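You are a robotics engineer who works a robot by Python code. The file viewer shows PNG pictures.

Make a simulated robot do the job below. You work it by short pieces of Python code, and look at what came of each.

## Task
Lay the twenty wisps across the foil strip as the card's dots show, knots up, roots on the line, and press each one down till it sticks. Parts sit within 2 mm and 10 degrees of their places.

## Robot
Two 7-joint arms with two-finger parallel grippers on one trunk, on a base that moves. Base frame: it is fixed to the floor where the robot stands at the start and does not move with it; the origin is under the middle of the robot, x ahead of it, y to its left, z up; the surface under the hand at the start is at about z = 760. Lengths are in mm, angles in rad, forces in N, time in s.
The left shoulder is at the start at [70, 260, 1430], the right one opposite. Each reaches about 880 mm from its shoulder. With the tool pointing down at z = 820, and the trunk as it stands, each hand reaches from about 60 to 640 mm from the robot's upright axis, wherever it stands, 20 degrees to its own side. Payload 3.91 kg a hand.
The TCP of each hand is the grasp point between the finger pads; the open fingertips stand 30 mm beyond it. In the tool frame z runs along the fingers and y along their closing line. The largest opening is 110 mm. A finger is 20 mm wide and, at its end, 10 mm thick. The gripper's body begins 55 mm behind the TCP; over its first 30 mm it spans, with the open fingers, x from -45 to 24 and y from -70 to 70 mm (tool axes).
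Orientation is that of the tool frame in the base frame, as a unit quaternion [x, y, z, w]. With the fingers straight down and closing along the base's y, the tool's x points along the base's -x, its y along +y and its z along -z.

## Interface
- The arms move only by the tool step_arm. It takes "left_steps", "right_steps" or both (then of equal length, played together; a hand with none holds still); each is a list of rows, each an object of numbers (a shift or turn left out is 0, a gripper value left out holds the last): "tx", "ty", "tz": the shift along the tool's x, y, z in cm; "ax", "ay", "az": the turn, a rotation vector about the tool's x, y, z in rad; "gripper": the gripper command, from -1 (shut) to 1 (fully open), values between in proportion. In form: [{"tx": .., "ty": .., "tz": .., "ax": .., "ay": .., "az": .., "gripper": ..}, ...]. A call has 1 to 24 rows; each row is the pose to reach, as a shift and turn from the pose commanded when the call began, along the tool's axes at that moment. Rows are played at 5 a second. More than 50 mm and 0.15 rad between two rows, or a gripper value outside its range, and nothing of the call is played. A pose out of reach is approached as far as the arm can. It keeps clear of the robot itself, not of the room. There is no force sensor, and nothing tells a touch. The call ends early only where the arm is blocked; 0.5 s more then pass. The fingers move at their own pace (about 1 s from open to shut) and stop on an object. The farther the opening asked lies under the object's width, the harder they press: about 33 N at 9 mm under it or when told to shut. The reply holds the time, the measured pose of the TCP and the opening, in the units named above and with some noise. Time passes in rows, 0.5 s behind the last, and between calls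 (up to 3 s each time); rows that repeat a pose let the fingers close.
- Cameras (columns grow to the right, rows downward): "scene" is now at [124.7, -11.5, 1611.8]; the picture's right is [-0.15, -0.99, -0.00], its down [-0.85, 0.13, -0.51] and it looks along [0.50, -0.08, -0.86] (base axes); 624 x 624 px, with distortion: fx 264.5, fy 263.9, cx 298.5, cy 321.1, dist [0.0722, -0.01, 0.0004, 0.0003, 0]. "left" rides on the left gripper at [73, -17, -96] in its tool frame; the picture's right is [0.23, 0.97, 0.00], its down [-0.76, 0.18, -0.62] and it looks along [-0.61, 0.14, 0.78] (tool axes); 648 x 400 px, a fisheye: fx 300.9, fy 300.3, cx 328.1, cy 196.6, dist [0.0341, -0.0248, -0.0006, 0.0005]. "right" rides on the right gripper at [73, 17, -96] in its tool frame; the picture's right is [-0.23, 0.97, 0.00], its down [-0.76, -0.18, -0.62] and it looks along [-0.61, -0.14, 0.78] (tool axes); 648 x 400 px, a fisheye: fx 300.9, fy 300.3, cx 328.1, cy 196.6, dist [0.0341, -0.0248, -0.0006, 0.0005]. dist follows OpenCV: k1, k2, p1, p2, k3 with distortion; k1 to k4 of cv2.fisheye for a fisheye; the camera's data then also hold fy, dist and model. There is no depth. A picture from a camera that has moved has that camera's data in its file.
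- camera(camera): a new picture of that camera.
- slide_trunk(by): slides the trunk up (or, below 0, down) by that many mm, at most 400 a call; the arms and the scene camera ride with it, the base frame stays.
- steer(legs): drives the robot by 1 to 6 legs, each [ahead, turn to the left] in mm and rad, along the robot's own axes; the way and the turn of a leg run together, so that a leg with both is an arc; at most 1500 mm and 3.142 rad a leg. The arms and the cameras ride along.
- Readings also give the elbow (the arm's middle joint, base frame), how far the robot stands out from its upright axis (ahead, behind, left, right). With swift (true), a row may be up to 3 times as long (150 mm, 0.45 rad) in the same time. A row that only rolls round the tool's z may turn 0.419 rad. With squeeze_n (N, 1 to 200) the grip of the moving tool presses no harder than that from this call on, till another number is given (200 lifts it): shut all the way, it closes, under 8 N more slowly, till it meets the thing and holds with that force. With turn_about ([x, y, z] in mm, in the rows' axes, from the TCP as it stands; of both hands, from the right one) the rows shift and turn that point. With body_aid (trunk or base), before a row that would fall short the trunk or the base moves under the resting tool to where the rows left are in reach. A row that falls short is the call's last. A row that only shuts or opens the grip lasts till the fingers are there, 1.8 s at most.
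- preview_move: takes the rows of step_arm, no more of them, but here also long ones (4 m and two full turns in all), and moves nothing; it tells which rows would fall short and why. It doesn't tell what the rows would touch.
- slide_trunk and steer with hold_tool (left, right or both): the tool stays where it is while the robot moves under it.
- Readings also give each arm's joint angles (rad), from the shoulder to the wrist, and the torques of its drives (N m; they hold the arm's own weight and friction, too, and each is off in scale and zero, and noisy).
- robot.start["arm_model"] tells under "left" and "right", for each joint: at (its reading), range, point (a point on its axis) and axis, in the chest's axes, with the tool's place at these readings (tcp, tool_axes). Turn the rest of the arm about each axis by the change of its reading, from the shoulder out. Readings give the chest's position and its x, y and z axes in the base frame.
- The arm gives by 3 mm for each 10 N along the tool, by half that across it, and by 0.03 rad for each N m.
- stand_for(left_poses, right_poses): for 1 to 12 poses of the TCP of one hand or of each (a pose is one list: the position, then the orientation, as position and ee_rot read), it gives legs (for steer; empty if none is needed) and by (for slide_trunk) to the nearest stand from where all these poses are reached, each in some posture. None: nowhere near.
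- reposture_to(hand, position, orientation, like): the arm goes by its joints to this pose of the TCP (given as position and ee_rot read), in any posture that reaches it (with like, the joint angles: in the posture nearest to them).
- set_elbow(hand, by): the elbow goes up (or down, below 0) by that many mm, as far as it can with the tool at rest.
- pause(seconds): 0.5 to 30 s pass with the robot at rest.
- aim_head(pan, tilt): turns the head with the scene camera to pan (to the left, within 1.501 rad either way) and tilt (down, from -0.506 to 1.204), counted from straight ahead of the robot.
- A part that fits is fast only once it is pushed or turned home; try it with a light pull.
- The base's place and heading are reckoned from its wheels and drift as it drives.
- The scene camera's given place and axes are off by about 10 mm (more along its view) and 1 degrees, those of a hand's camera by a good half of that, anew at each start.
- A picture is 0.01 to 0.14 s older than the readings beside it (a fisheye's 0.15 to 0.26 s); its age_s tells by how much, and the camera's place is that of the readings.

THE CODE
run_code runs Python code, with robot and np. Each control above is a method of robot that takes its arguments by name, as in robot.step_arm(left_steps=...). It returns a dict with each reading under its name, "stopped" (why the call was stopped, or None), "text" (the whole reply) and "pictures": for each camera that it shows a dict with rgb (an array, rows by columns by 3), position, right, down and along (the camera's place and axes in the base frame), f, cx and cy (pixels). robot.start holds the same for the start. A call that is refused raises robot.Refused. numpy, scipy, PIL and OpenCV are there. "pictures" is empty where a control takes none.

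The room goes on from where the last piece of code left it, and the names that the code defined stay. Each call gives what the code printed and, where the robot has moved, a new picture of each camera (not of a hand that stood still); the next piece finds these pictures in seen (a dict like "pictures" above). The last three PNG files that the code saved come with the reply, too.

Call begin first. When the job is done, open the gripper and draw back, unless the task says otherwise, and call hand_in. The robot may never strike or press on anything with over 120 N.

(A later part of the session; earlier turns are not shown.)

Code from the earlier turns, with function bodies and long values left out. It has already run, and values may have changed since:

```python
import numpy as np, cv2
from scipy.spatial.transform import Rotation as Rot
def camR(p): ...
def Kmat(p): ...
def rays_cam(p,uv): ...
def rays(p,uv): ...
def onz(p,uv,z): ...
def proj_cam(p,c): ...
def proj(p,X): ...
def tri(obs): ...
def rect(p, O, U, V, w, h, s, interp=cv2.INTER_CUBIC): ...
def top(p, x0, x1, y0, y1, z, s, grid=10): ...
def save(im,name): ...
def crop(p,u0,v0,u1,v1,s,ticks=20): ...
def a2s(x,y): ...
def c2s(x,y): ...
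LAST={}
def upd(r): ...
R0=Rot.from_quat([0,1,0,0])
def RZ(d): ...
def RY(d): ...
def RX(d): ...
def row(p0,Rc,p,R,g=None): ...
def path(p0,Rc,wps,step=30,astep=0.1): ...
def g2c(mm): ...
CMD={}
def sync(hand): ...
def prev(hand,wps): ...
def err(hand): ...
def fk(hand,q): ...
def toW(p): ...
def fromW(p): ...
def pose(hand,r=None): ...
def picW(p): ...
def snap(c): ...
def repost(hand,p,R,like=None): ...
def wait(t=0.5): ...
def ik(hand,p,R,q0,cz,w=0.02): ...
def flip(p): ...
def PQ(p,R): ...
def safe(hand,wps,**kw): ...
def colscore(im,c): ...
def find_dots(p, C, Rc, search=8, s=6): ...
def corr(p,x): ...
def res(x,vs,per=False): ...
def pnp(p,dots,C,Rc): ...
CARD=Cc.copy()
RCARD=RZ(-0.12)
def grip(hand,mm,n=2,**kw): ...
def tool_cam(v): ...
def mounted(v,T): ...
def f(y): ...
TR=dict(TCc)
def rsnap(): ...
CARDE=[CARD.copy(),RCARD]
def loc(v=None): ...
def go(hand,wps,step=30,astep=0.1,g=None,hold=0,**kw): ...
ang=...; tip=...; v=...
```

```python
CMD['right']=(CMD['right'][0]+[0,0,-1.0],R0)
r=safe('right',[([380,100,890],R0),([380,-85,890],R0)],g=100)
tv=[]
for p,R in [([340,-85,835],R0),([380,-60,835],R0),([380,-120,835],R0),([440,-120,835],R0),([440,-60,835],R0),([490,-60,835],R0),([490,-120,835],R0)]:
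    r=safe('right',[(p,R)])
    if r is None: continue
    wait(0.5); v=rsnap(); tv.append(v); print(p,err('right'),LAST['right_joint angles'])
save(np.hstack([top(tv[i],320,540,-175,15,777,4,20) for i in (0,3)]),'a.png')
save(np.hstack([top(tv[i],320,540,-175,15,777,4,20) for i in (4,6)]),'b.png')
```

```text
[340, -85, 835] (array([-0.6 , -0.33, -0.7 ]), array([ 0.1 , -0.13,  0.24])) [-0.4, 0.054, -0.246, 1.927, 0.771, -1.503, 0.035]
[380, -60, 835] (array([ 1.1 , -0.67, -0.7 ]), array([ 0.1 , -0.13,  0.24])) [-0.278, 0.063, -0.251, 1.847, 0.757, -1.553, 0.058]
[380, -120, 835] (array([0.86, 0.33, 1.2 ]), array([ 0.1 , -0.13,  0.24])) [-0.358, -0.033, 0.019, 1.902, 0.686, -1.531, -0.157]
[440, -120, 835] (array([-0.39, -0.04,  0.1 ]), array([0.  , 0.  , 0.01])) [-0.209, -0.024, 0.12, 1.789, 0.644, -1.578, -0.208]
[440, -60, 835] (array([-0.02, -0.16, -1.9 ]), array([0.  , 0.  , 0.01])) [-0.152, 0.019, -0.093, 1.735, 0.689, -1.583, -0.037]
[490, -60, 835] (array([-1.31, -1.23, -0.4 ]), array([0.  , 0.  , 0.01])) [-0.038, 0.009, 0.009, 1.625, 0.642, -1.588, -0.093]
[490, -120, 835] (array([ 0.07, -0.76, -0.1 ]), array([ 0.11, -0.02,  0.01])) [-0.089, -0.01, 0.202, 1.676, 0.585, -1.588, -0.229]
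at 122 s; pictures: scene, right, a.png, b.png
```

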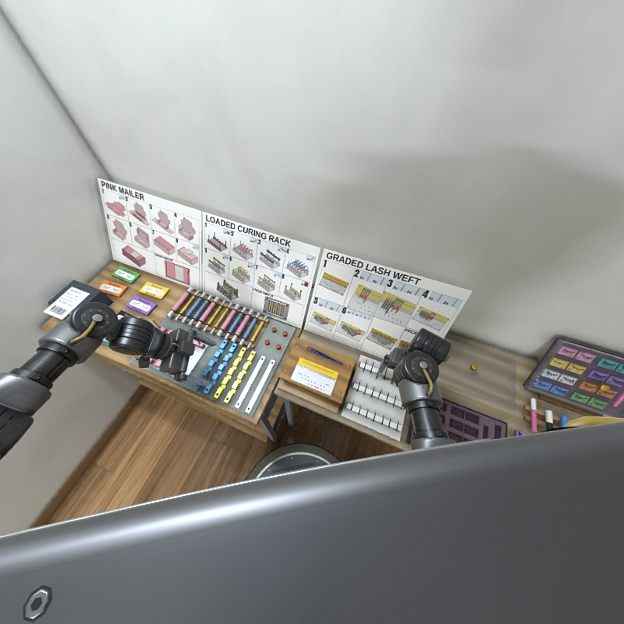

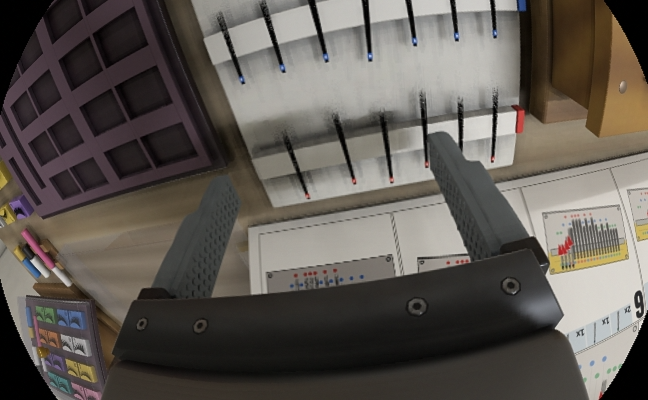

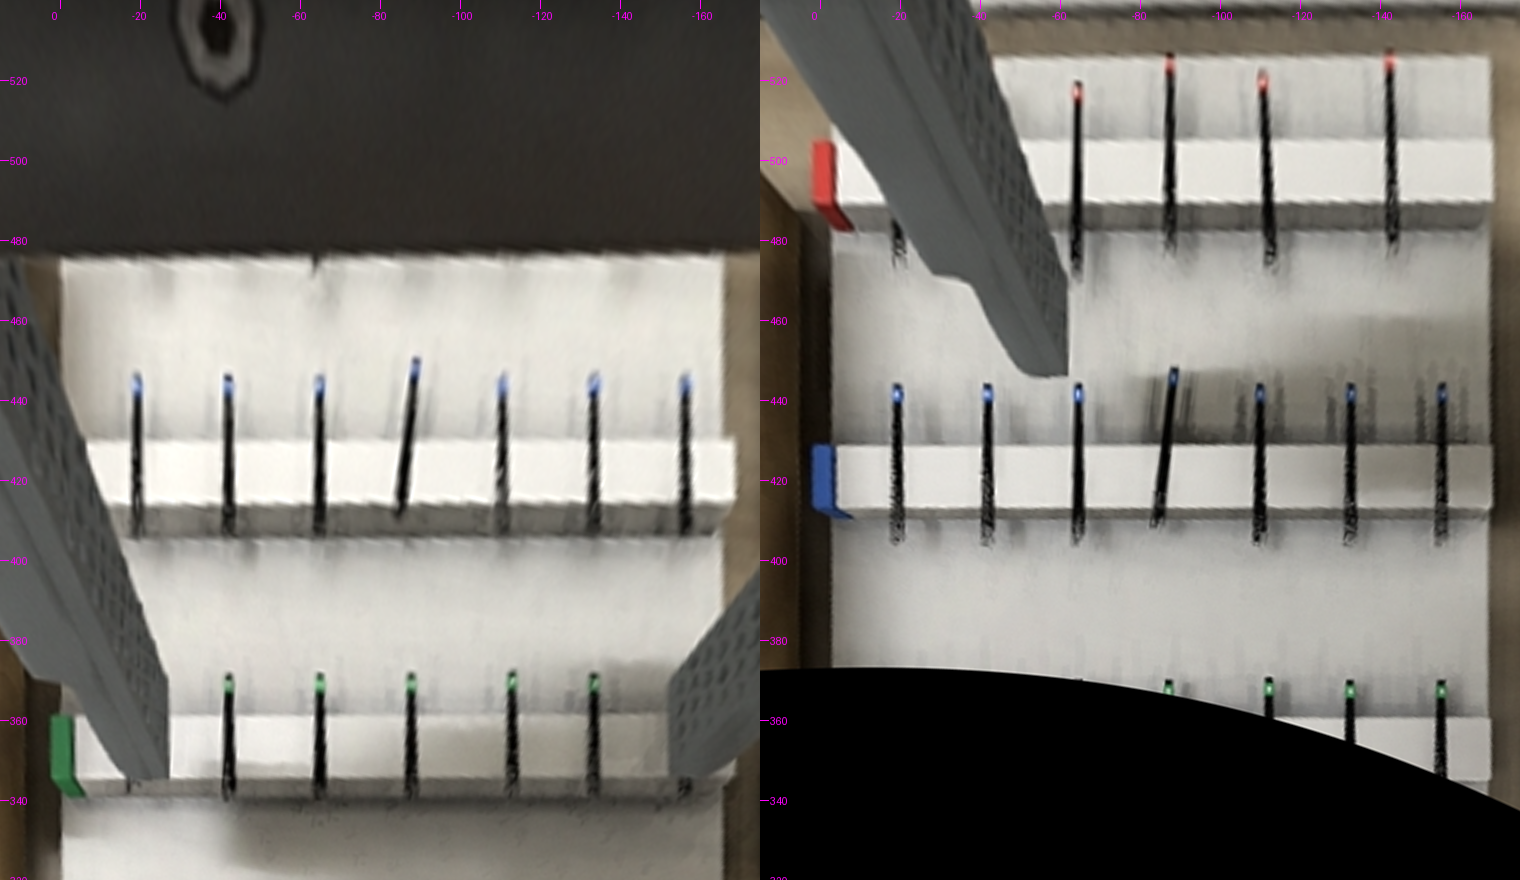

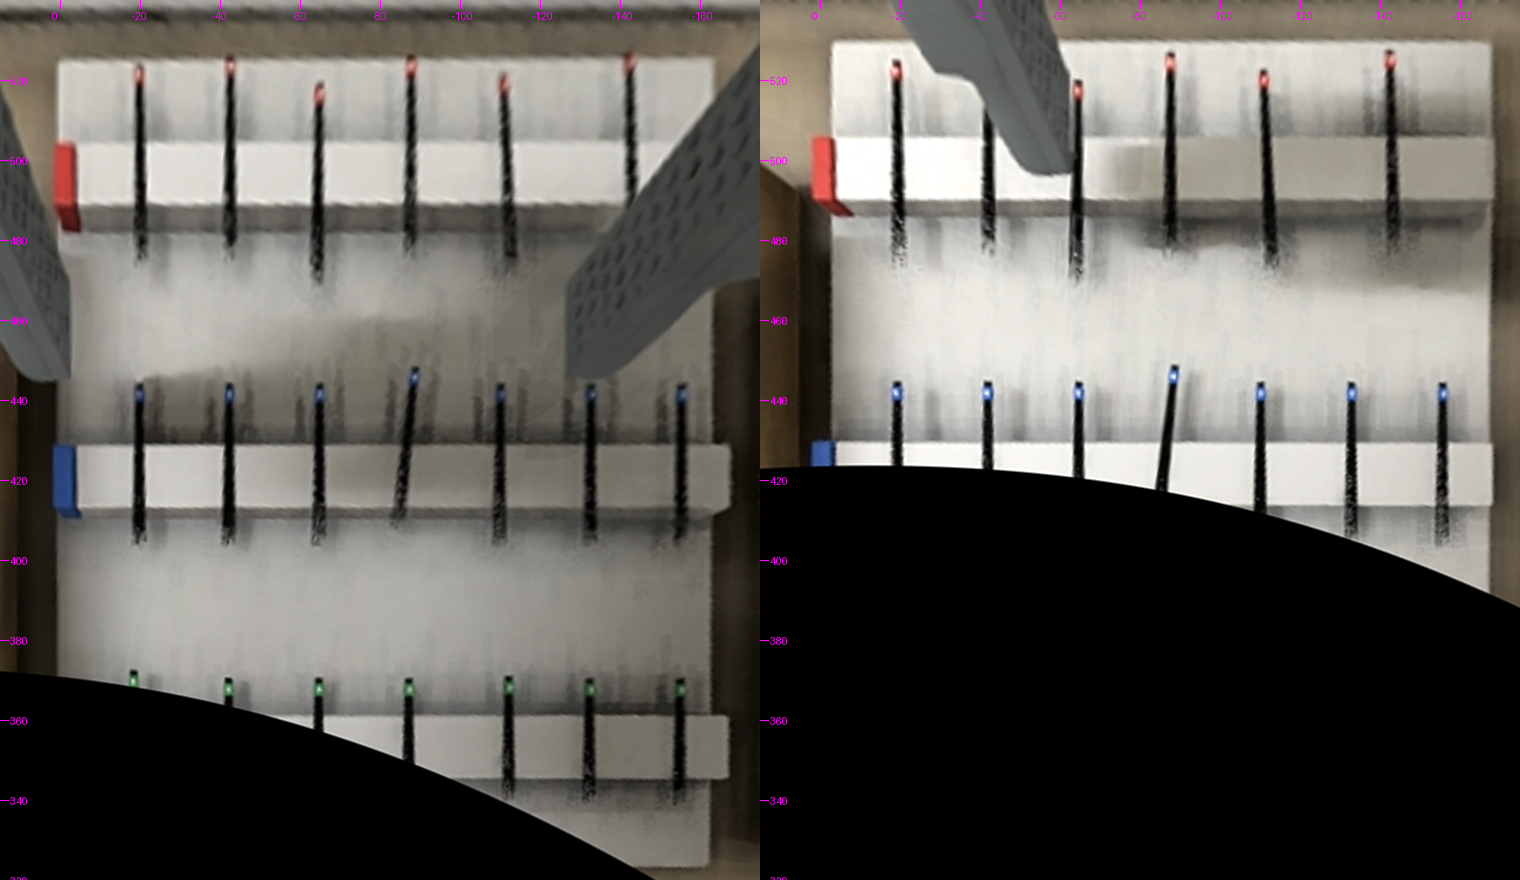

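```python
from scipy.ndimage import map_coordinates
LEN={'G':30.,'B':40.,'R':50.}
def meas(p,root,yaw,c,z,Rf=None,O=None,span=(5,20),lat=4.5,s=8,dbg=False,lon=6):
    """root (x,y) guess and yaw(deg) in frame (O,Rf); z = plane height. returns knot xy, root-end xy, yaw"""
    Rf=Rf or Rot.identity(); O=np.zeros(3) if O is None else O
    root=np.array(root[:2],float)
    for it in range(3):
        u=np.array([np.cos(np.radians(yaw)),np.sin(np.radians(yaw)),0]); w=np.array([-u[1],u[0],0])
        L=span[1]+2; A=9; B=8
        o=np.r_[root,z]-L*u-B*w
        im=rect(p,O+Rf.apply(o),Rf.apply(u),Rf.apply(w),L+A,2*B,s).astype(np.float32)
        uu=np.arange(im.shape[1])/s-L; ww=np.arange(im.shape[0])/s-B
        UU,WW=np.meshgrid(uu,ww)
        la=lat if it==0 else 2.2; lo=lon if it==0 else 2.5
        cs=cv2.GaussianBlur(np.clip(colscore(im,c),0,None),(0,0),s*0.35)*((abs(WW)<la)&(UU>-2.7-lo)&(UU<-2.7+min(lo,5)))
        j,i=np.unravel_index(cs.argmax(),cs.shape); pk=cs.max()
        if pk<5: return None
        wt=np.clip(cs-0.35*pk,0,None)*(np.hypot(UU-uu[i],WW-ww[j])<2.6)
        ku,kw=(wt*UU).sum()/wt.sum(),(wt*WW).sum()/wt.sum()
        g=im.mean(2); pts=[]
        for a in np.arange(-span[0],-span[1]-.1,-0.5):
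            i=int(round((a+ku+2.7+L)*s)); 
            if i<2: break
            pr=g[:,i-2:i+3].mean(1)
            cw=kw if len(pts)<3 else np.median([q[1] for q in pts[-3:]])
            m=abs(ww-cw)<2.4
            mn=pr[abs(ww-cw)<1.2].min(); l=pr[(ww-cw<-1.2)&(ww-cw>-2.8)].max(); r_=pr[(ww-cw>1.2)&(ww-cw<2.8)].max()
            bg=min(l,r_)
            if mn>0.6*bg or mn>70: continue
            d=np.clip((0.5*(bg+mn)+0.15*(bg-mn)-pr)/(0.3*(bg-mn)),0,1)*m
            pts.append((uu[i],(d*ww).sum()/d.sum(),d.sum()/s))
        pts=np.array(pts)
        if len(pts)<6: return None
        k=np.polyfit(pts[:,0],pts[:,1],1)
        for _ in range(2):
            e=pts[:,1]-np.polyval(k,pts[:,0]); ok=abs(e)<max(0.2,2*np.median(abs(e))); k=np.polyfit(pts[ok,0],pts[ok,1],1)
        # root end
        a=np.arange(ku,ku+5.5,0.05); pr=np.mean([map_coordinates(g,[(np.polyval(k,a)+dw+B)*s,(a+L)*s],order=1,mode='nearest') for dw in(-.3,0,.3)],0)
        i0=np.argmin(np.where((a>ku+1)&(a<ku+3.2),pr,1e9)); bg=pr[i0:i0+45].max()
        ii=i0+np.argmax(pr[i0:]>0.5*(pr[i0]+bg)); eu=a[ii]
        knot=root+u[:2]*ku+w[:2]*np.polyval(k,ku); end=root+u[:2]*eu+w[:2]*np.polyval(k,eu)
        yaw=yaw+np.degrees(np.arctan(k[0])); root=root+u[:2]*(ku+2.7)+w[:2]*np.polyval(k,ku+2.7)
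    out=dict(knot=knot,end=end,yaw=yaw,width=np.median(pts[:,2]),pk=pk,n=len(pts),koff=kw-np.polyval(k,ku))
    if dbg: out['im']=np.clip(im,0,255).astype(np.uint8)
    return out
TRAY={'G':[(372,-18.5,1),(370.5,-42,0),(370.5,-64.7,0),(370.5,-87.3,0),(371,-112.3,0),(370.5,-132.5,0),(370.5,-155.2,0)],
'B':[(444.5,-19.5,0),(444.5,-42.2,0),(444.5,-64.8,0),(448.5,-88.7,-6),(444.5,-110,0),(444.5,-132.8,0),(444.5,-155.5,0)],
'R':[(524.5,-19.5,0),(526,-42.5,0),(519.5,-64.7,0),(526.5,-87.6,0),(522,-110.8,2.5),(527.5,-142.4,1)]}
for c in 'GBR':
    for i,(x_,y_,a_) in enumerate(TRAY[c]):
        ob=[];ms=[]
        for v in tv:
            uv=proj(v,[[x_,y_,777],[x_-20,y_,777]])
            if uv[:,1].min()<5 or uv[:,1].max()>250 or uv[0,0]<240 and uv[0,1]>160 or uv[0,0]>425 and uv[0,1]>120: continue
            m=meas(v,(x_,y_),a_,c,777)
            if m: ob.append((v,proj(v,np.r_[m['knot'],777])[0])); ms.append(m)
        X,e=tri(ob) if len(ob)>1 else (np.zeros(3),[0])
        print(c,i,len(ob),X.round(1),np.round(max(e),1),'yaw',np.round([m['yaw'] for m in ms],1),'end-knot',np.round([np.linalg.norm(m['end']-m['knot']) for m in ms],1),'w',np.round(np.mean([m['width'] for m in ms]),2))
```

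```text
G 0 2 [368.6 -19.8 782.9] 0.5 yaw [-0.2 -0.1] end-knot [3.2 2.9] w 2.66
G 1 3 [367.9 -42.3 779.2] 1.7 yaw [ 0.6  0.1 -0.3] end-knot [3.4 3.2 3. ] w 2.54
G 2 3 [367.9 -64.7 779.6] 1.6 yaw [0.1 0.2 0. ] end-knot [3.2 3.1 3.2] w 2.43
G 3 3 [368.2 -87.2 779. ] 1.3 yaw [ 0.   0.2 -0.3] end-knot [3.3 3.3 3.1] w 2.41
G 4 4 [ 368.5 -111.7  779.3] 1.7 yaw [ 0.4  0.3  0.1 -0.3] end-knot [3.1 3.1 3.2 3. ] w 2.45
G 5 4 [ 368.  -132.   778.9] 1.5 yaw [-0.1 -0.1 -0.1 -0.4] end-knot [3.2 3.3 3.2 2.9] w 2.44
G 6 3 [ 367.5 -153.9  779.1] 1.2 yaw [ 0.6 -0.3  0.1] end-knot [3.2 3.  3. ] w 2.48
B 0 3 [439.6 -20.8 781.2] 1.3 yaw [-0.2 -0.5 -0.3] end-knot [3.1 3.3 3. ] w 2.22
B 1 3 [439.5 -42.8 781.3] 1.5 yaw [-0.1  0.1 -0.6] end-knot [3.2 3.3 3. ] w 2.22
B 2 5 [440.4 -65.1 779.6] 1.6 yaw [-0.5 -0.1 -0.1 -0.7 -0.2] end-knot [3.4 3.2 3.2 3.  3. ] w 2.21
B 3 6 [444.3 -88.1 780.3] 1.8 yaw [-5.7 -6.7 -5.8 -6.2 -6.4 -6.3] end-knot [2.8 3.1 3.  3.1 3.  3.1] w 2.17
B 4 6 [ 440.3 -109.4  780.2] 1.8 yaw [ 0.1  0.1 -0.2 -0.3 -0.3 -0.6] end-knot [3.3 3.2 3.1 3.2 3.1 3.1] w 2.23
B 5 5 [ 440.2 -131.7  780.6] 1.4 yaw [-0.3 -0.1 -0.1 -0.4 -0.5] end-knot [3.1 3.5 3.1 3.1 3.1] w 2.22
B 6 4 [ 440.2 -154.   780.5] 1.4 yaw [-0.  -0.  -0.3 -0.3] end-knot [3.3 3.3 3.  3. ] w 2.33
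R 0 2 [518.5 -20.4 778.1] 0.9 yaw [1.  0.5] end-knot [4.3 4.3] w 2.11
R 1 2 [521.5 -43.  777.2] 0.8 yaw [0.  0.1] end-knot [5.2 4.1] w 2.01
R 2 2 [513.3 -64.9 779.1] 0.9 yaw [-0.8 -1.1] end-knot [4.3 4.1] w 2.09
R 3 3 [520.3 -87.8 779.6] 0.8 yaw [-0.3 -0.1 -0. ] end-knot [4.6 4.  4.3] w 2.14
R 4 3 [ 516.9 -110.9  778.9] 1.5 yaw [2.4 2.3 2.5] end-knot [4.9 3.3 3.4] w 2.12
R 5 2 [ 524.  -142.4  776.7] 0.1 yaw [1.4 1.4] end-knot [4.8 3.9] w 2.2
at 122 s; pictures: none, as the robot has not moved
```

```python
TRAYK={'G':[(368.6,-19.3,0),(367.7,-42.3,0),(367.7,-64.7,0),(367.7,-87.1,0),(368.1,-111.7,0.2),(367.7,-132,0),(367.5,-154.1,0)],
'B':[(440.4,-20.4,-.2),(440.4,-42.7,-.2),(440.4,-65,-.2),(444.5,-88.1,-6.2),(440.4,-109.4,-.2),(440.4,-131.7,-.2),(440.4,-154,-.2)],
'R':[(517.8,-20.4,.7),(520.3,-43,0),(513,-65,-1),(520.3,-87.8,0),(516.5,-110.9,2.4),(522.3,-142,1.4)]}
ZR=778.4
GOFF={'G':13.,'B':17.,'R':21.}   # knot ahead of the finger centre
def udir(a): return np.array([np.cos(np.radians(a)),np.sin(np.radians(a)),0.])
def tipW(v): 
    p,R=v['tcp']; return p+R.apply([0,0,30]),np.degrees((R*R0.inv()).as_rotvec())
def relwisp(v,knot,yaw,c,zk,span=(4,12)):
    # knot relative to the fingertip centre: (ahead, left, dyaw)
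    m=meas(v,np.array(knot[:2])+2.7*udir(yaw)[:2],yaw,c,zk,span=span,dbg=True)
    if m is None: return None
    t,a=tipW(v); d=RZ(-a[2]).apply(np.r_[m['knot']-t[:2],0])
    m['rel']=np.array([d[0],d[1],m['yaw']-a[2]]); m['tipz']=t[2]
    return m
c='G'; kx,ky,ka=TRAYK[c][3]
P=np.array([kx,ky,0])-GOFF[c]*udir(ka)
r=safe('right',[([P[0],P[1],835],RZ(ka)*R0)],g=14)
r=safe('right',[([P[0],P[1],ZR+30+8],RZ(ka)*R0)],hold=1)
v=rsnap(); m=relwisp(v,(kx,ky),ka,c,ZR+1.3,span=(4,20)); print({k:x for k,x in m.items() if k!='im'},err('right'))
save(crop(flip(v),250,170,400,290,9,0),'a.png')
```

```text
{'knot': array([366.25066139, -88.44032249]), 'end': array([369.40062456, -88.45555499]), 'yaw': np.float64(-0.2770670900039399), 'width': np.float64(2.265665292739868), 'pk': np.float32(17.099342), 'n': 33, 'koff': np.float64(0.1600468983060834), 'rel': array([13.03473042, -0.22721077, -0.40480667]), 'tipz': np.float64(786.8999999999999)} (array([-1.48, -1.14,  0.5 ]), array([0.  , 0.  , 0.13]))
at 124 s; pictures: scene, right, a.png
```

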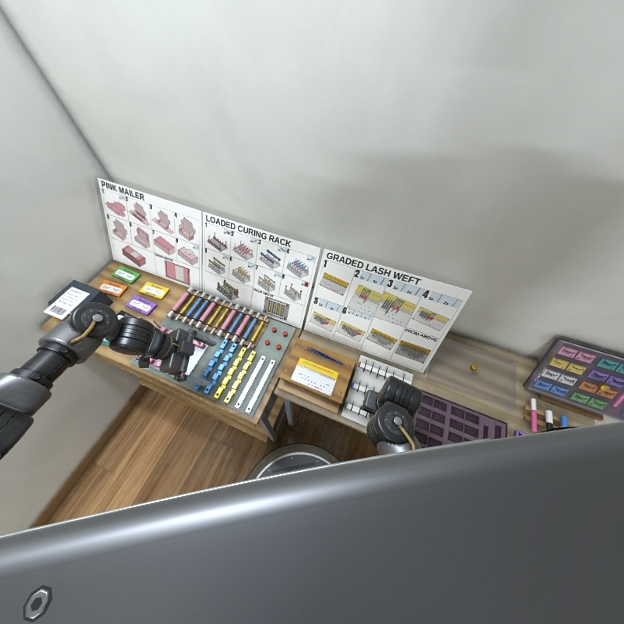

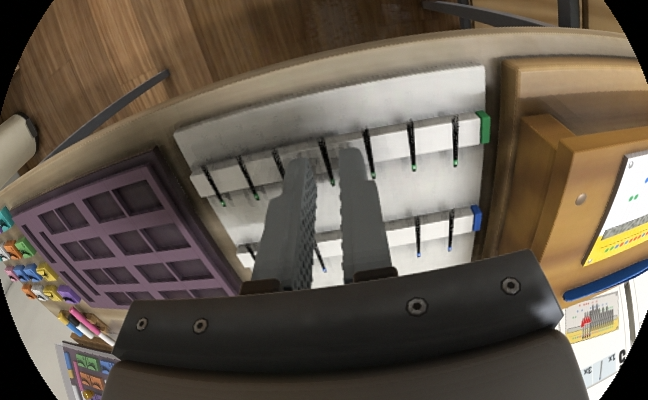

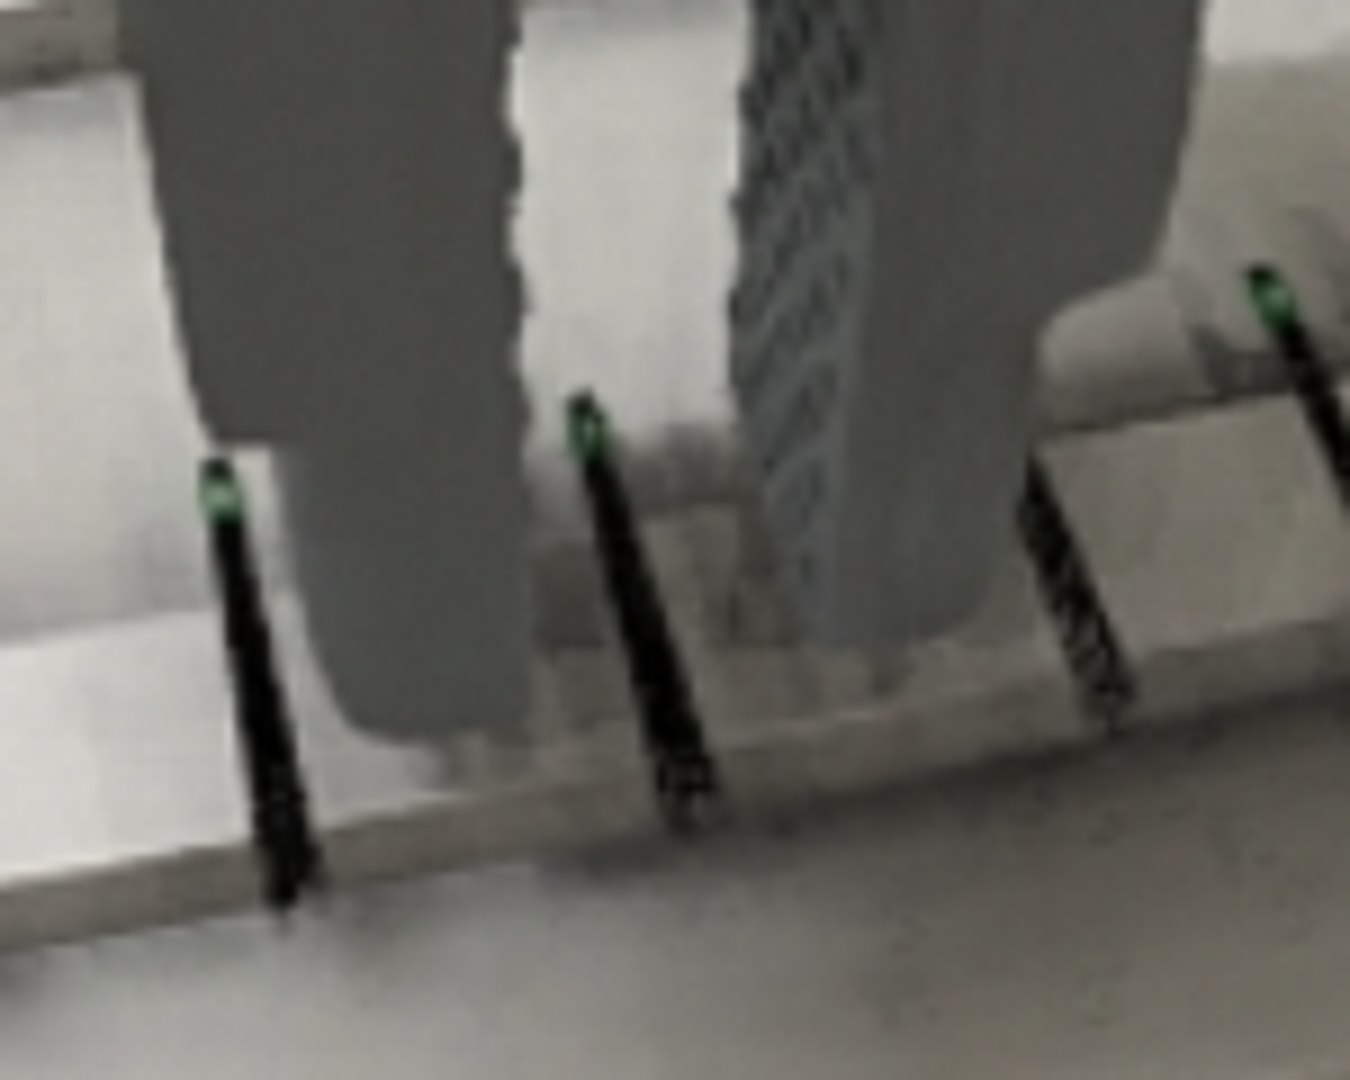

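```python
def toolview(v):
    # picture with camera expressed in the fingertip frame (x ahead, y left, z up, origin fingertip centre)
    q=dict(v); q['position']=R0.apply(TR['position']-[0,0,30])
    for k in('right','down','along'): q[k]=R0.apply(TR[k])
    return q
def relt(v,c,h=0,guess=None,span=(4,20)):
    g=guess if guess is not None else (GOFF[c],0,0)
    return meas(toolview(v),(g[0]+2.7,g[1]),g[2],c,1.3-h,span=span,dbg=True)
for z in (4,2,1,0,-1,-2):
    go('right',[([P[0],P[1],ZR+30+z],RZ(ka)*R0)],hold=1)
    v=rsnap(); m=relt(v,c); print(z,pose('right')[0].round(1),m['knot'].round(2),m['end'].round(2),round(m['yaw'],2),round(m['width'],2),LAST['right_joint torques'])
save(crop(flip(v),250,170,400,290,9,0),'a.png')
```

```text
4 [353.1 -86.1 813. ] [7.19 2.05] [9.99 2.02] -0.43 2.22 [-0.02, -1.36, 1.82, 6.92, 0.09, 0.04, 0.35]
2 [353.3 -86.9 810.5] [9.83 1.1 ] [12.83  1.08] -0.55 2.27 [0.23, -2.01, 1.89, 7.13, 0.08, 0.01, 0.49]
1 [354.  -86.1 810.1] [11.56  0.57] [14.16  0.55] -0.35 2.29 [0.17, -2.15, 2.05, 6.94, 0.04, 0.06, 0.41]
0 [354.4 -87.6 808.4] [12.17  0.22] [15.02  0.21] -0.27 2.31 [-0.06, -2.01, 1.71, 6.79, -0.01, 0.06, 0.44]
-1 [354.6 -88.  808. ] [12.84 -0.25] [15.79 -0.26] -0.21 2.34 [-0.15, -1.7, 1.99, 6.61, 0.08, 0.16, 0.42]
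-2 [354.6 -88.  808. ] [13.01  0.29] [15.91  0.27] -0.4 2.21 [-1.08, -2.49, 1.76, 5.37, -0.07, 0.02, 0.4]
at 127 s; pictures: scene, right, a.png
```

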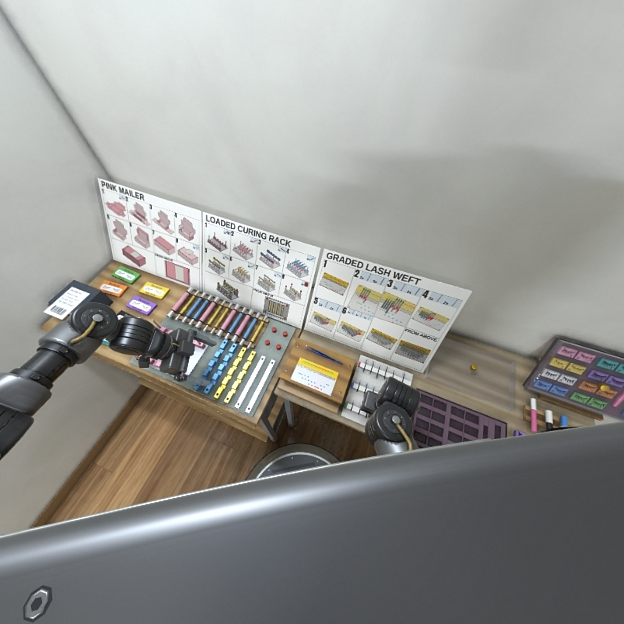

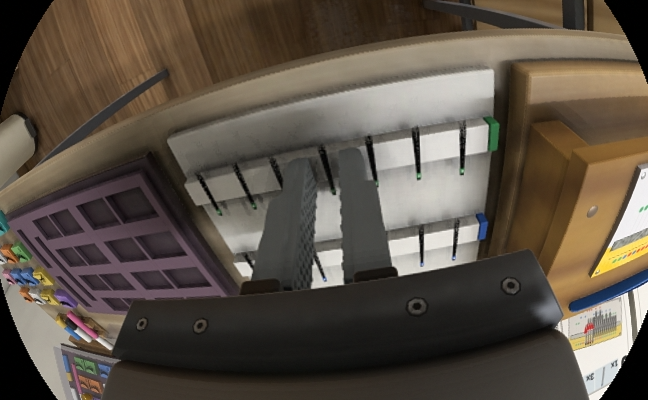

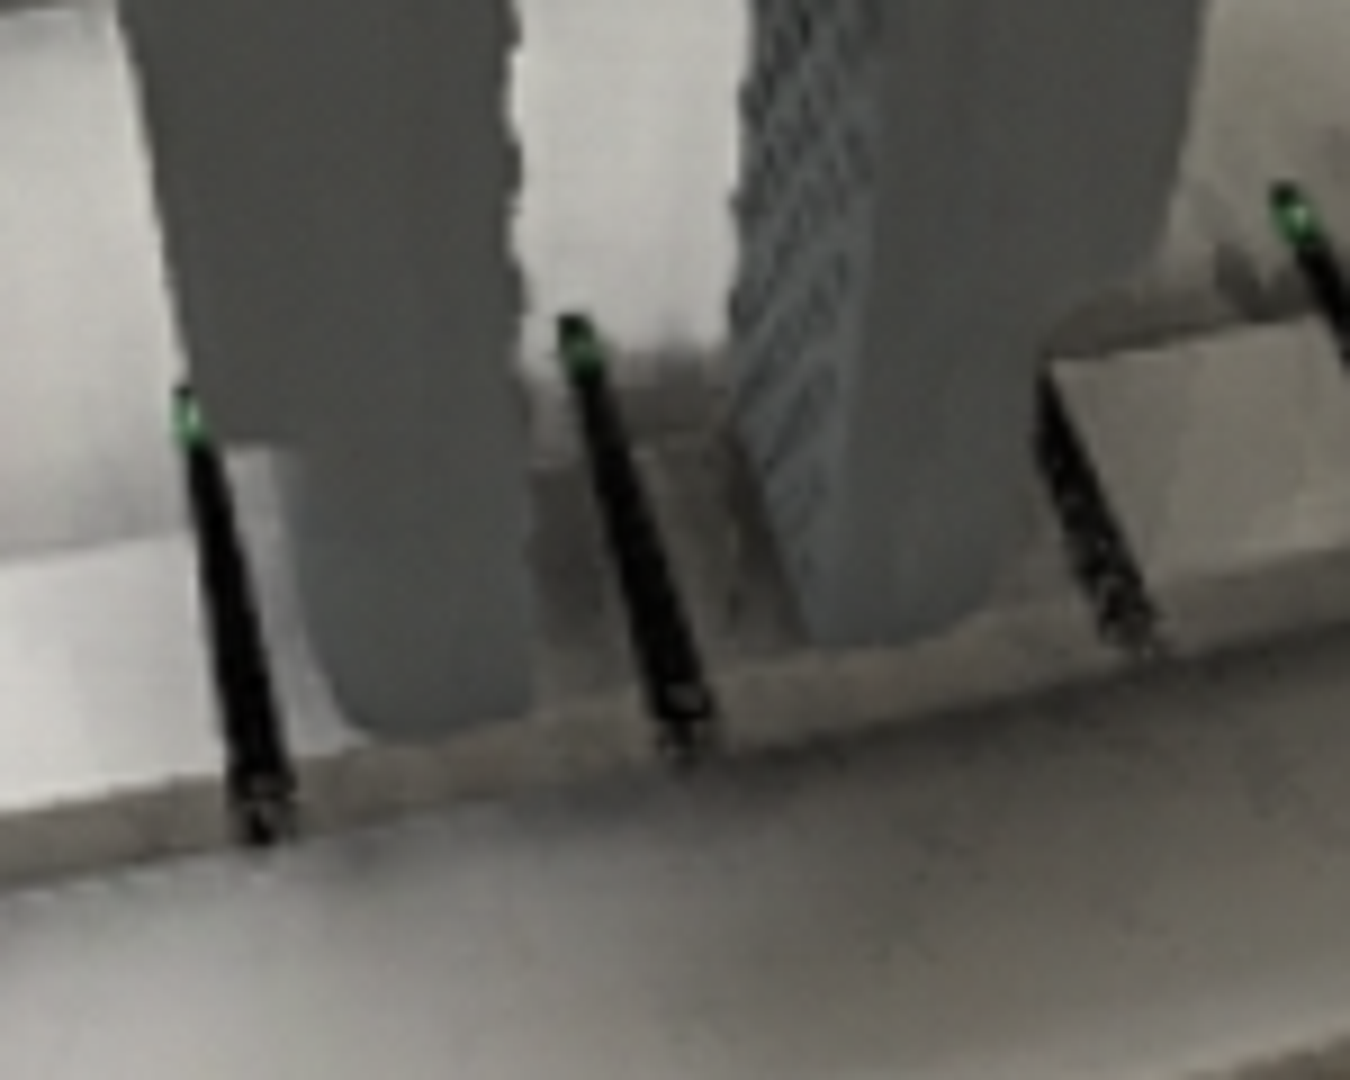

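```python
print(grip('right',5,2)); v5=rsnap()
print(grip('right',1.0,3)); v1=rsnap()
wait(0.5); print(LAST['right_opening'],LAST['right_joint torques'])
save(np.hstack([crop(flip(v),280,200,370,280,9,0) for v in (v5,v1)]),'a.png')
```

```text
4.1
0.2
0.2 [-2.03, -1.37, 2.5, 4.83, 0.15, 0.23, 0.41]
at 130 s; pictures: scene, right, a.png
```

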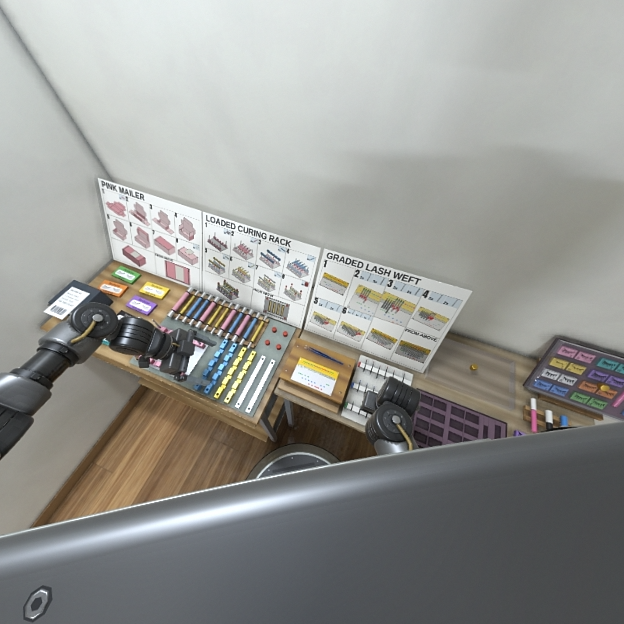

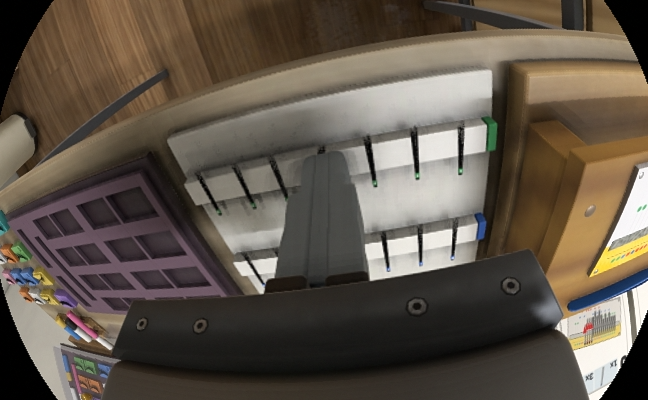

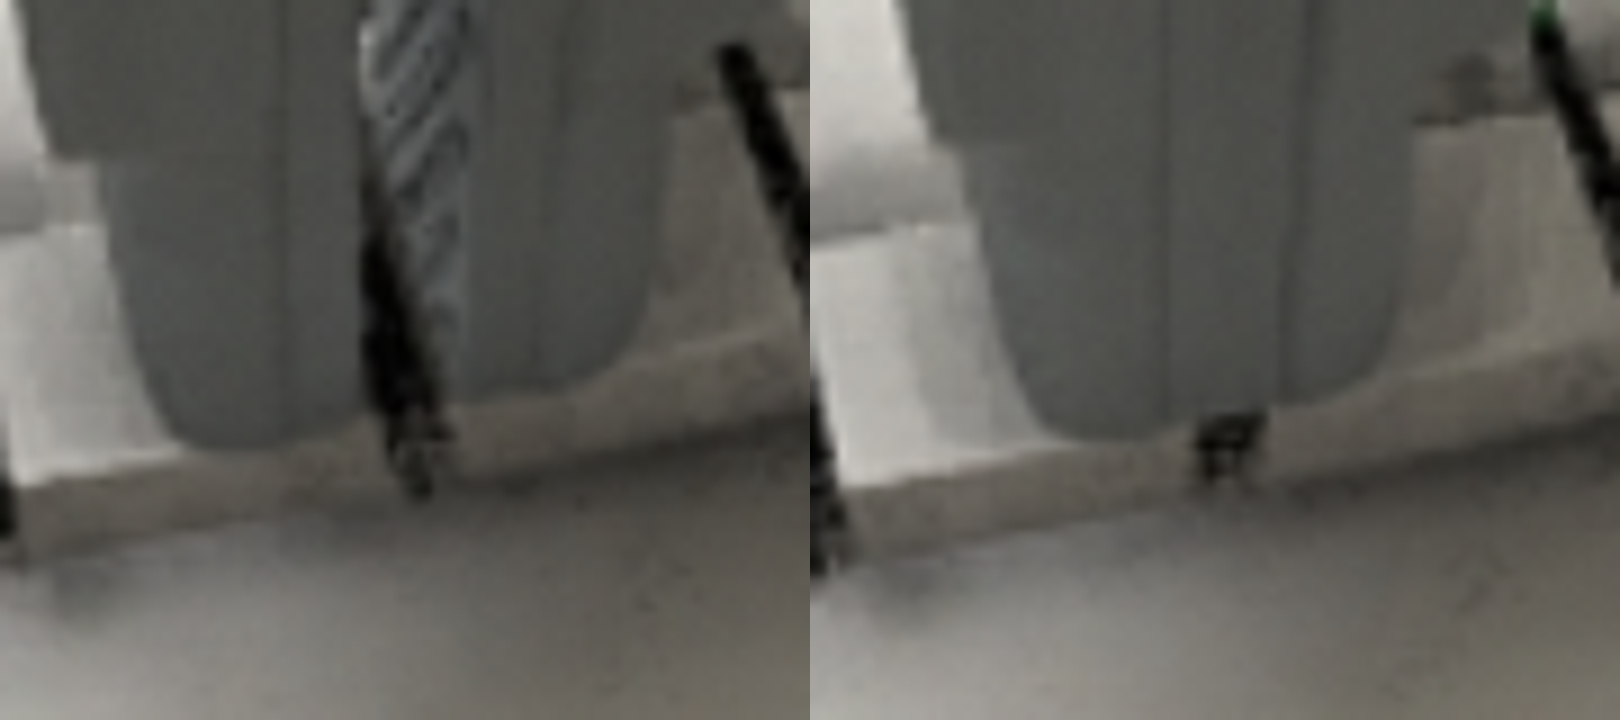

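```python
vs=[]
for z in (1,4,10):
    go('right',[([P[0],P[1],ZR+30+z],RZ(ka)*R0)],hold=1); v=rsnap(); vs.append(v); print(z,LAST['right_opening'],LAST['right_joint torques'])
save(np.hstack([crop(flip(v),290,205,360,285,9,0) for v in vs]),'a.png')
```

```text
1 0.2 [-0.72, -2.19, 2.14, 6.88, 0.07, 0.12, 0.41]
4 0.2 [-0.62, -2.0, 1.71, 7.21, 0.06, -0.16, 0.37]
10 0.2 [-0.03, -1.67, 2.23, 7.04, 0.05, -0.1, 0.38]
at 132 s; pictures: scene, right, a.png
```

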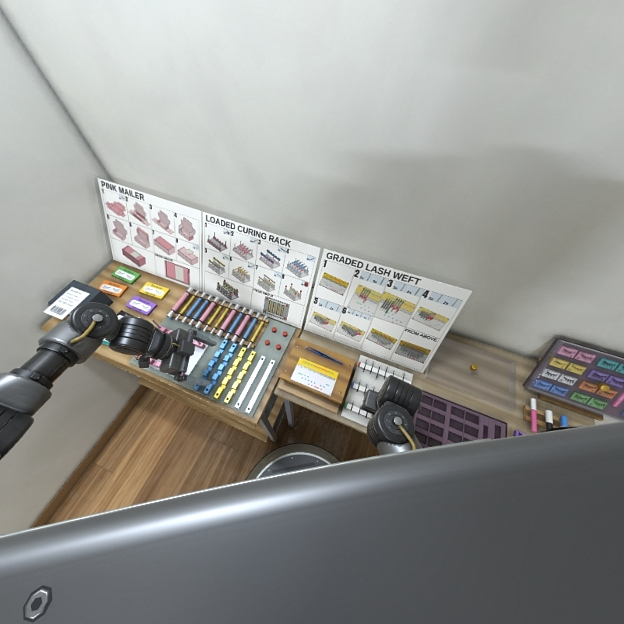

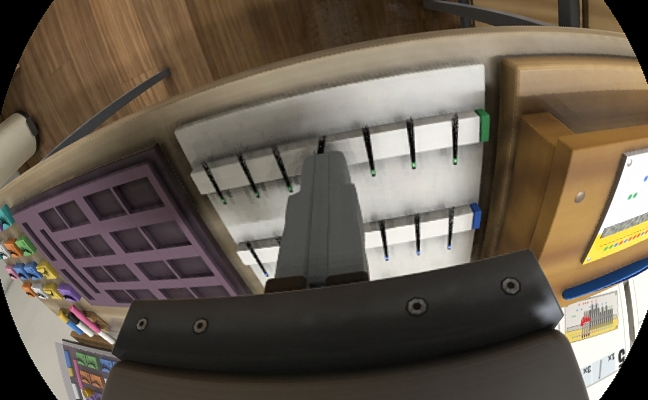

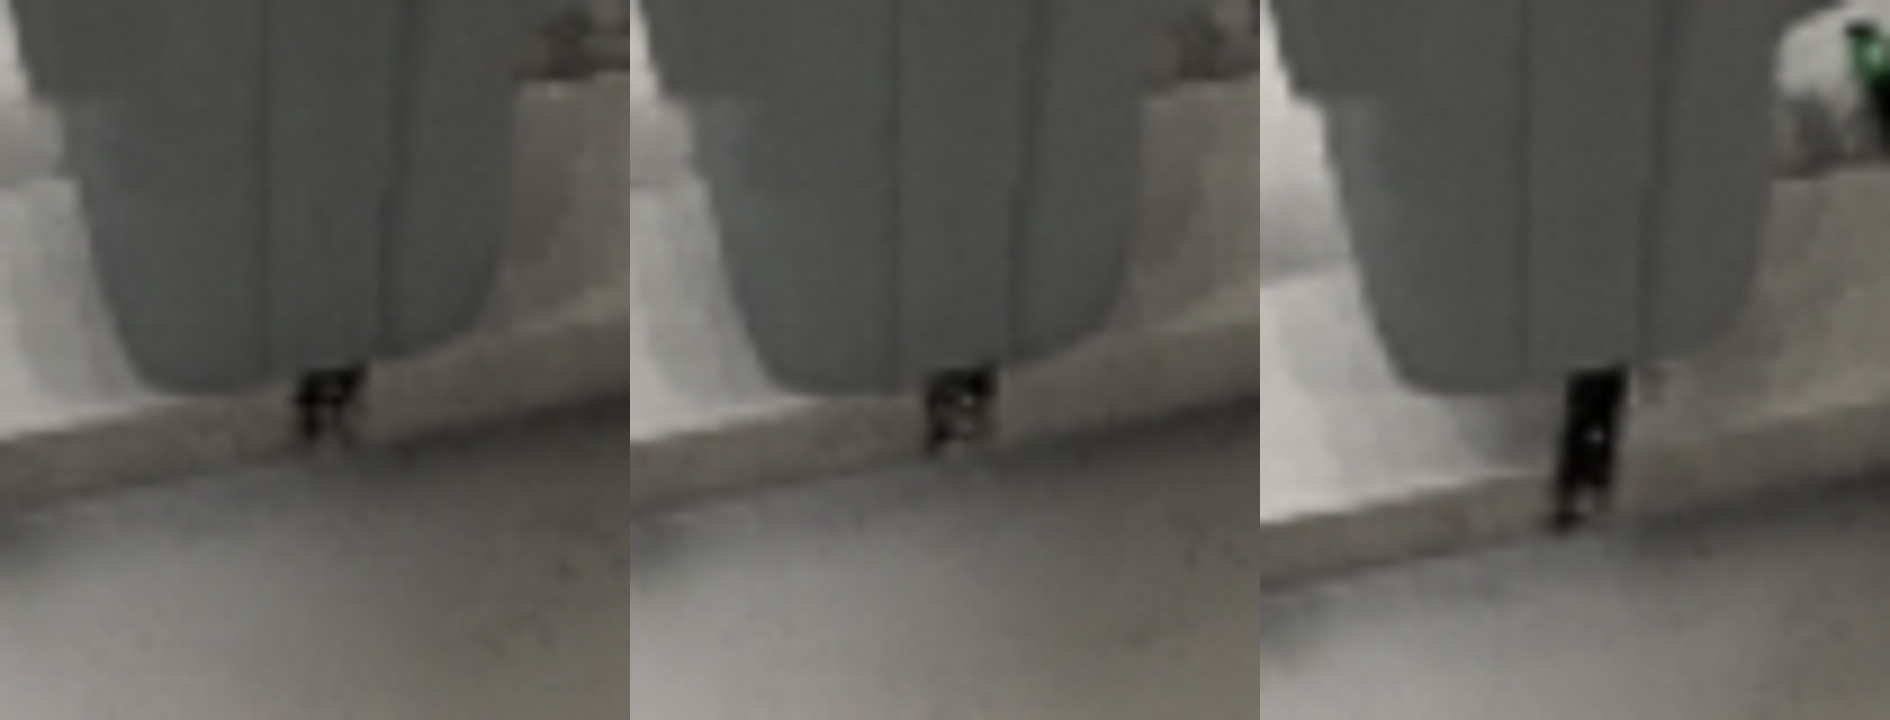

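```python
print(grip('right',30,2)); v=rsnap()
save(crop(flip(v),250,170,400,290,9,0),'a.png')
save(top(v,335,380,-120,-55,779.5,14,5),'b.png')
```

```text
30.1
at 133 s; pictures: scene, right, a.png, b.png
```

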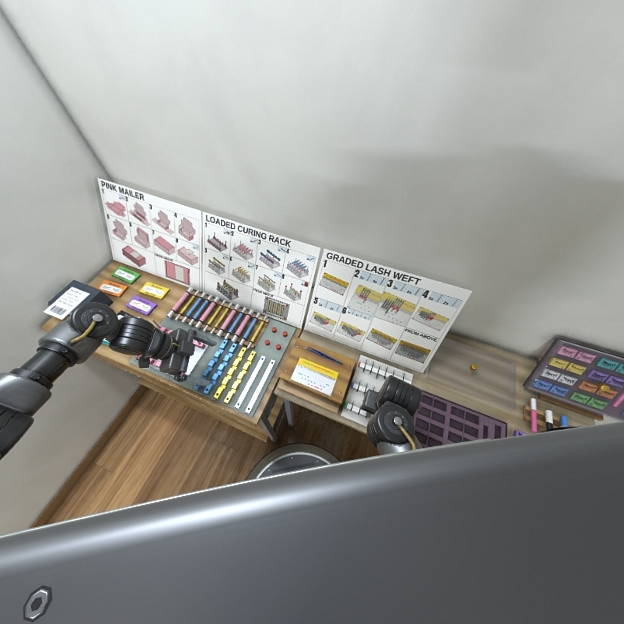

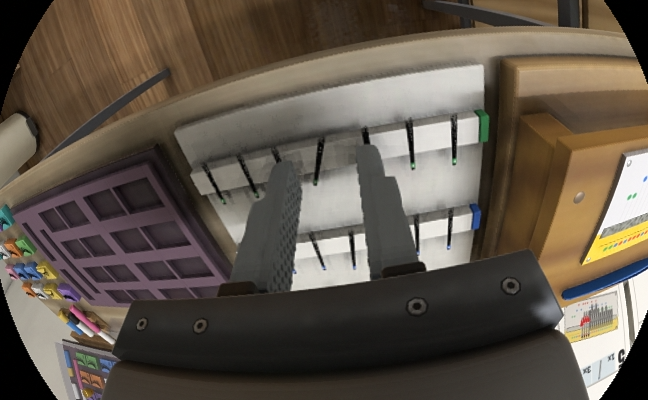

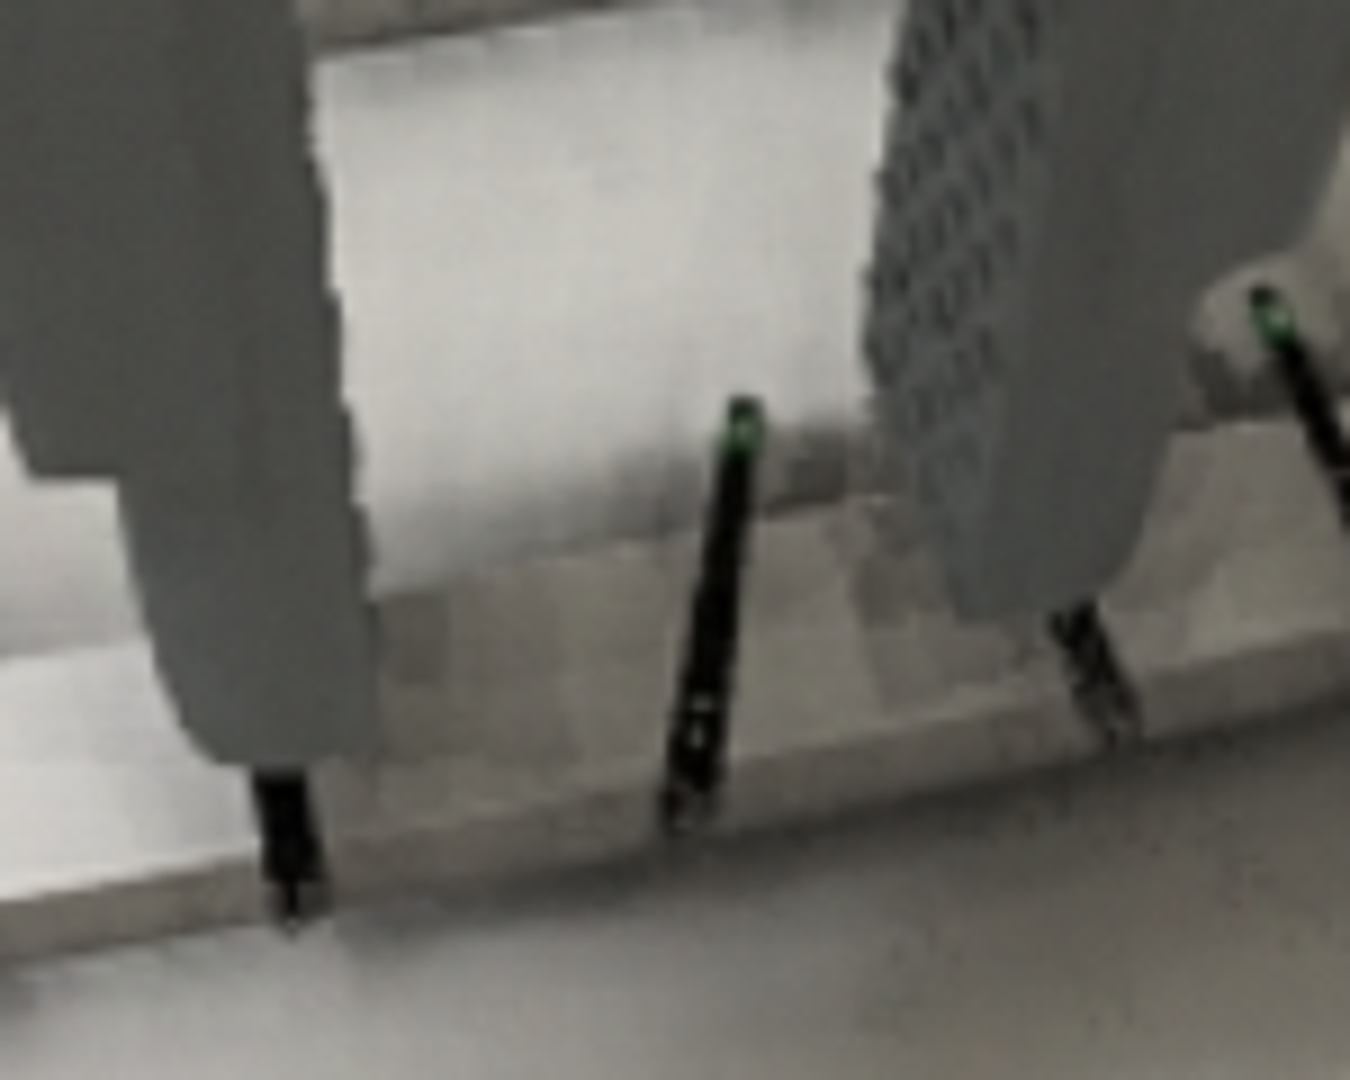

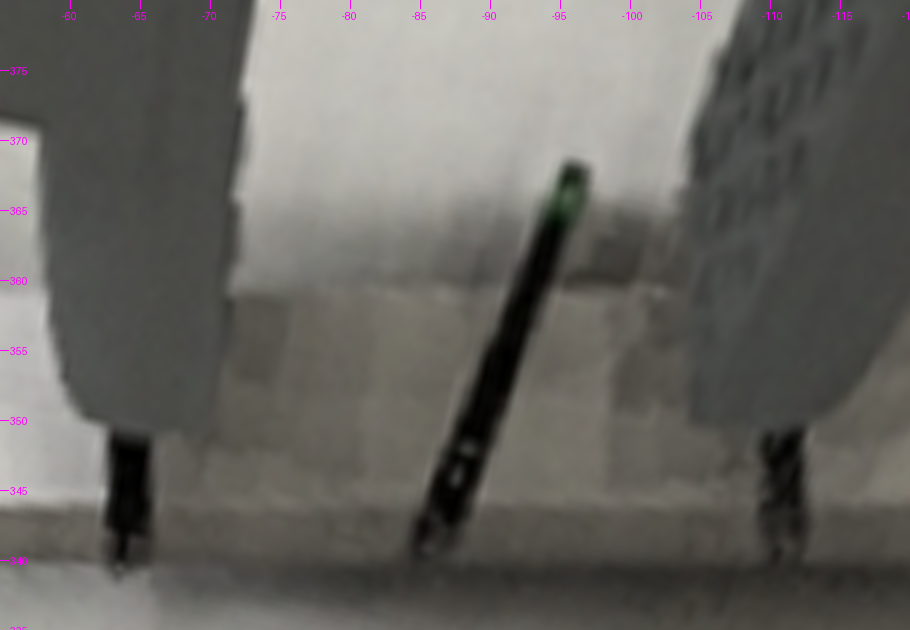

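```python
go('right',[([P[0],P[1],ZR+30+20],RZ(ka)*R0)])
for g in (8,7,6,5.5,5,4.5,4,3.5,3,2.5,2,1.5,1):
    grip('right',14,1); t0=LAST['time_s']; o=grip('right',g,1); t1_=LAST['time_s']; wait(0.5); print(g,o,LAST['right_opening'],round(t1_-t0,2))
```

```text
8 7.9 7.9 0.6
7 8.1 8.1 0.6
6 6.0 6.0 0.6
5.5 5.9 5.9 0.6
5 4.0 4.0 0.5
4.5 4.2 4.2 0.6
4 3.9 3.9 0.6
3.5 4.1 4.1 0.6
3 1.9 1.9 0.6
2.5 2.0 2.0 0.7
2 0.1 0.1 0.6
1.5 0.0 0.0 0.6
1 0.0 0.0 0.6
at 156 s; pictures: scene, right
```

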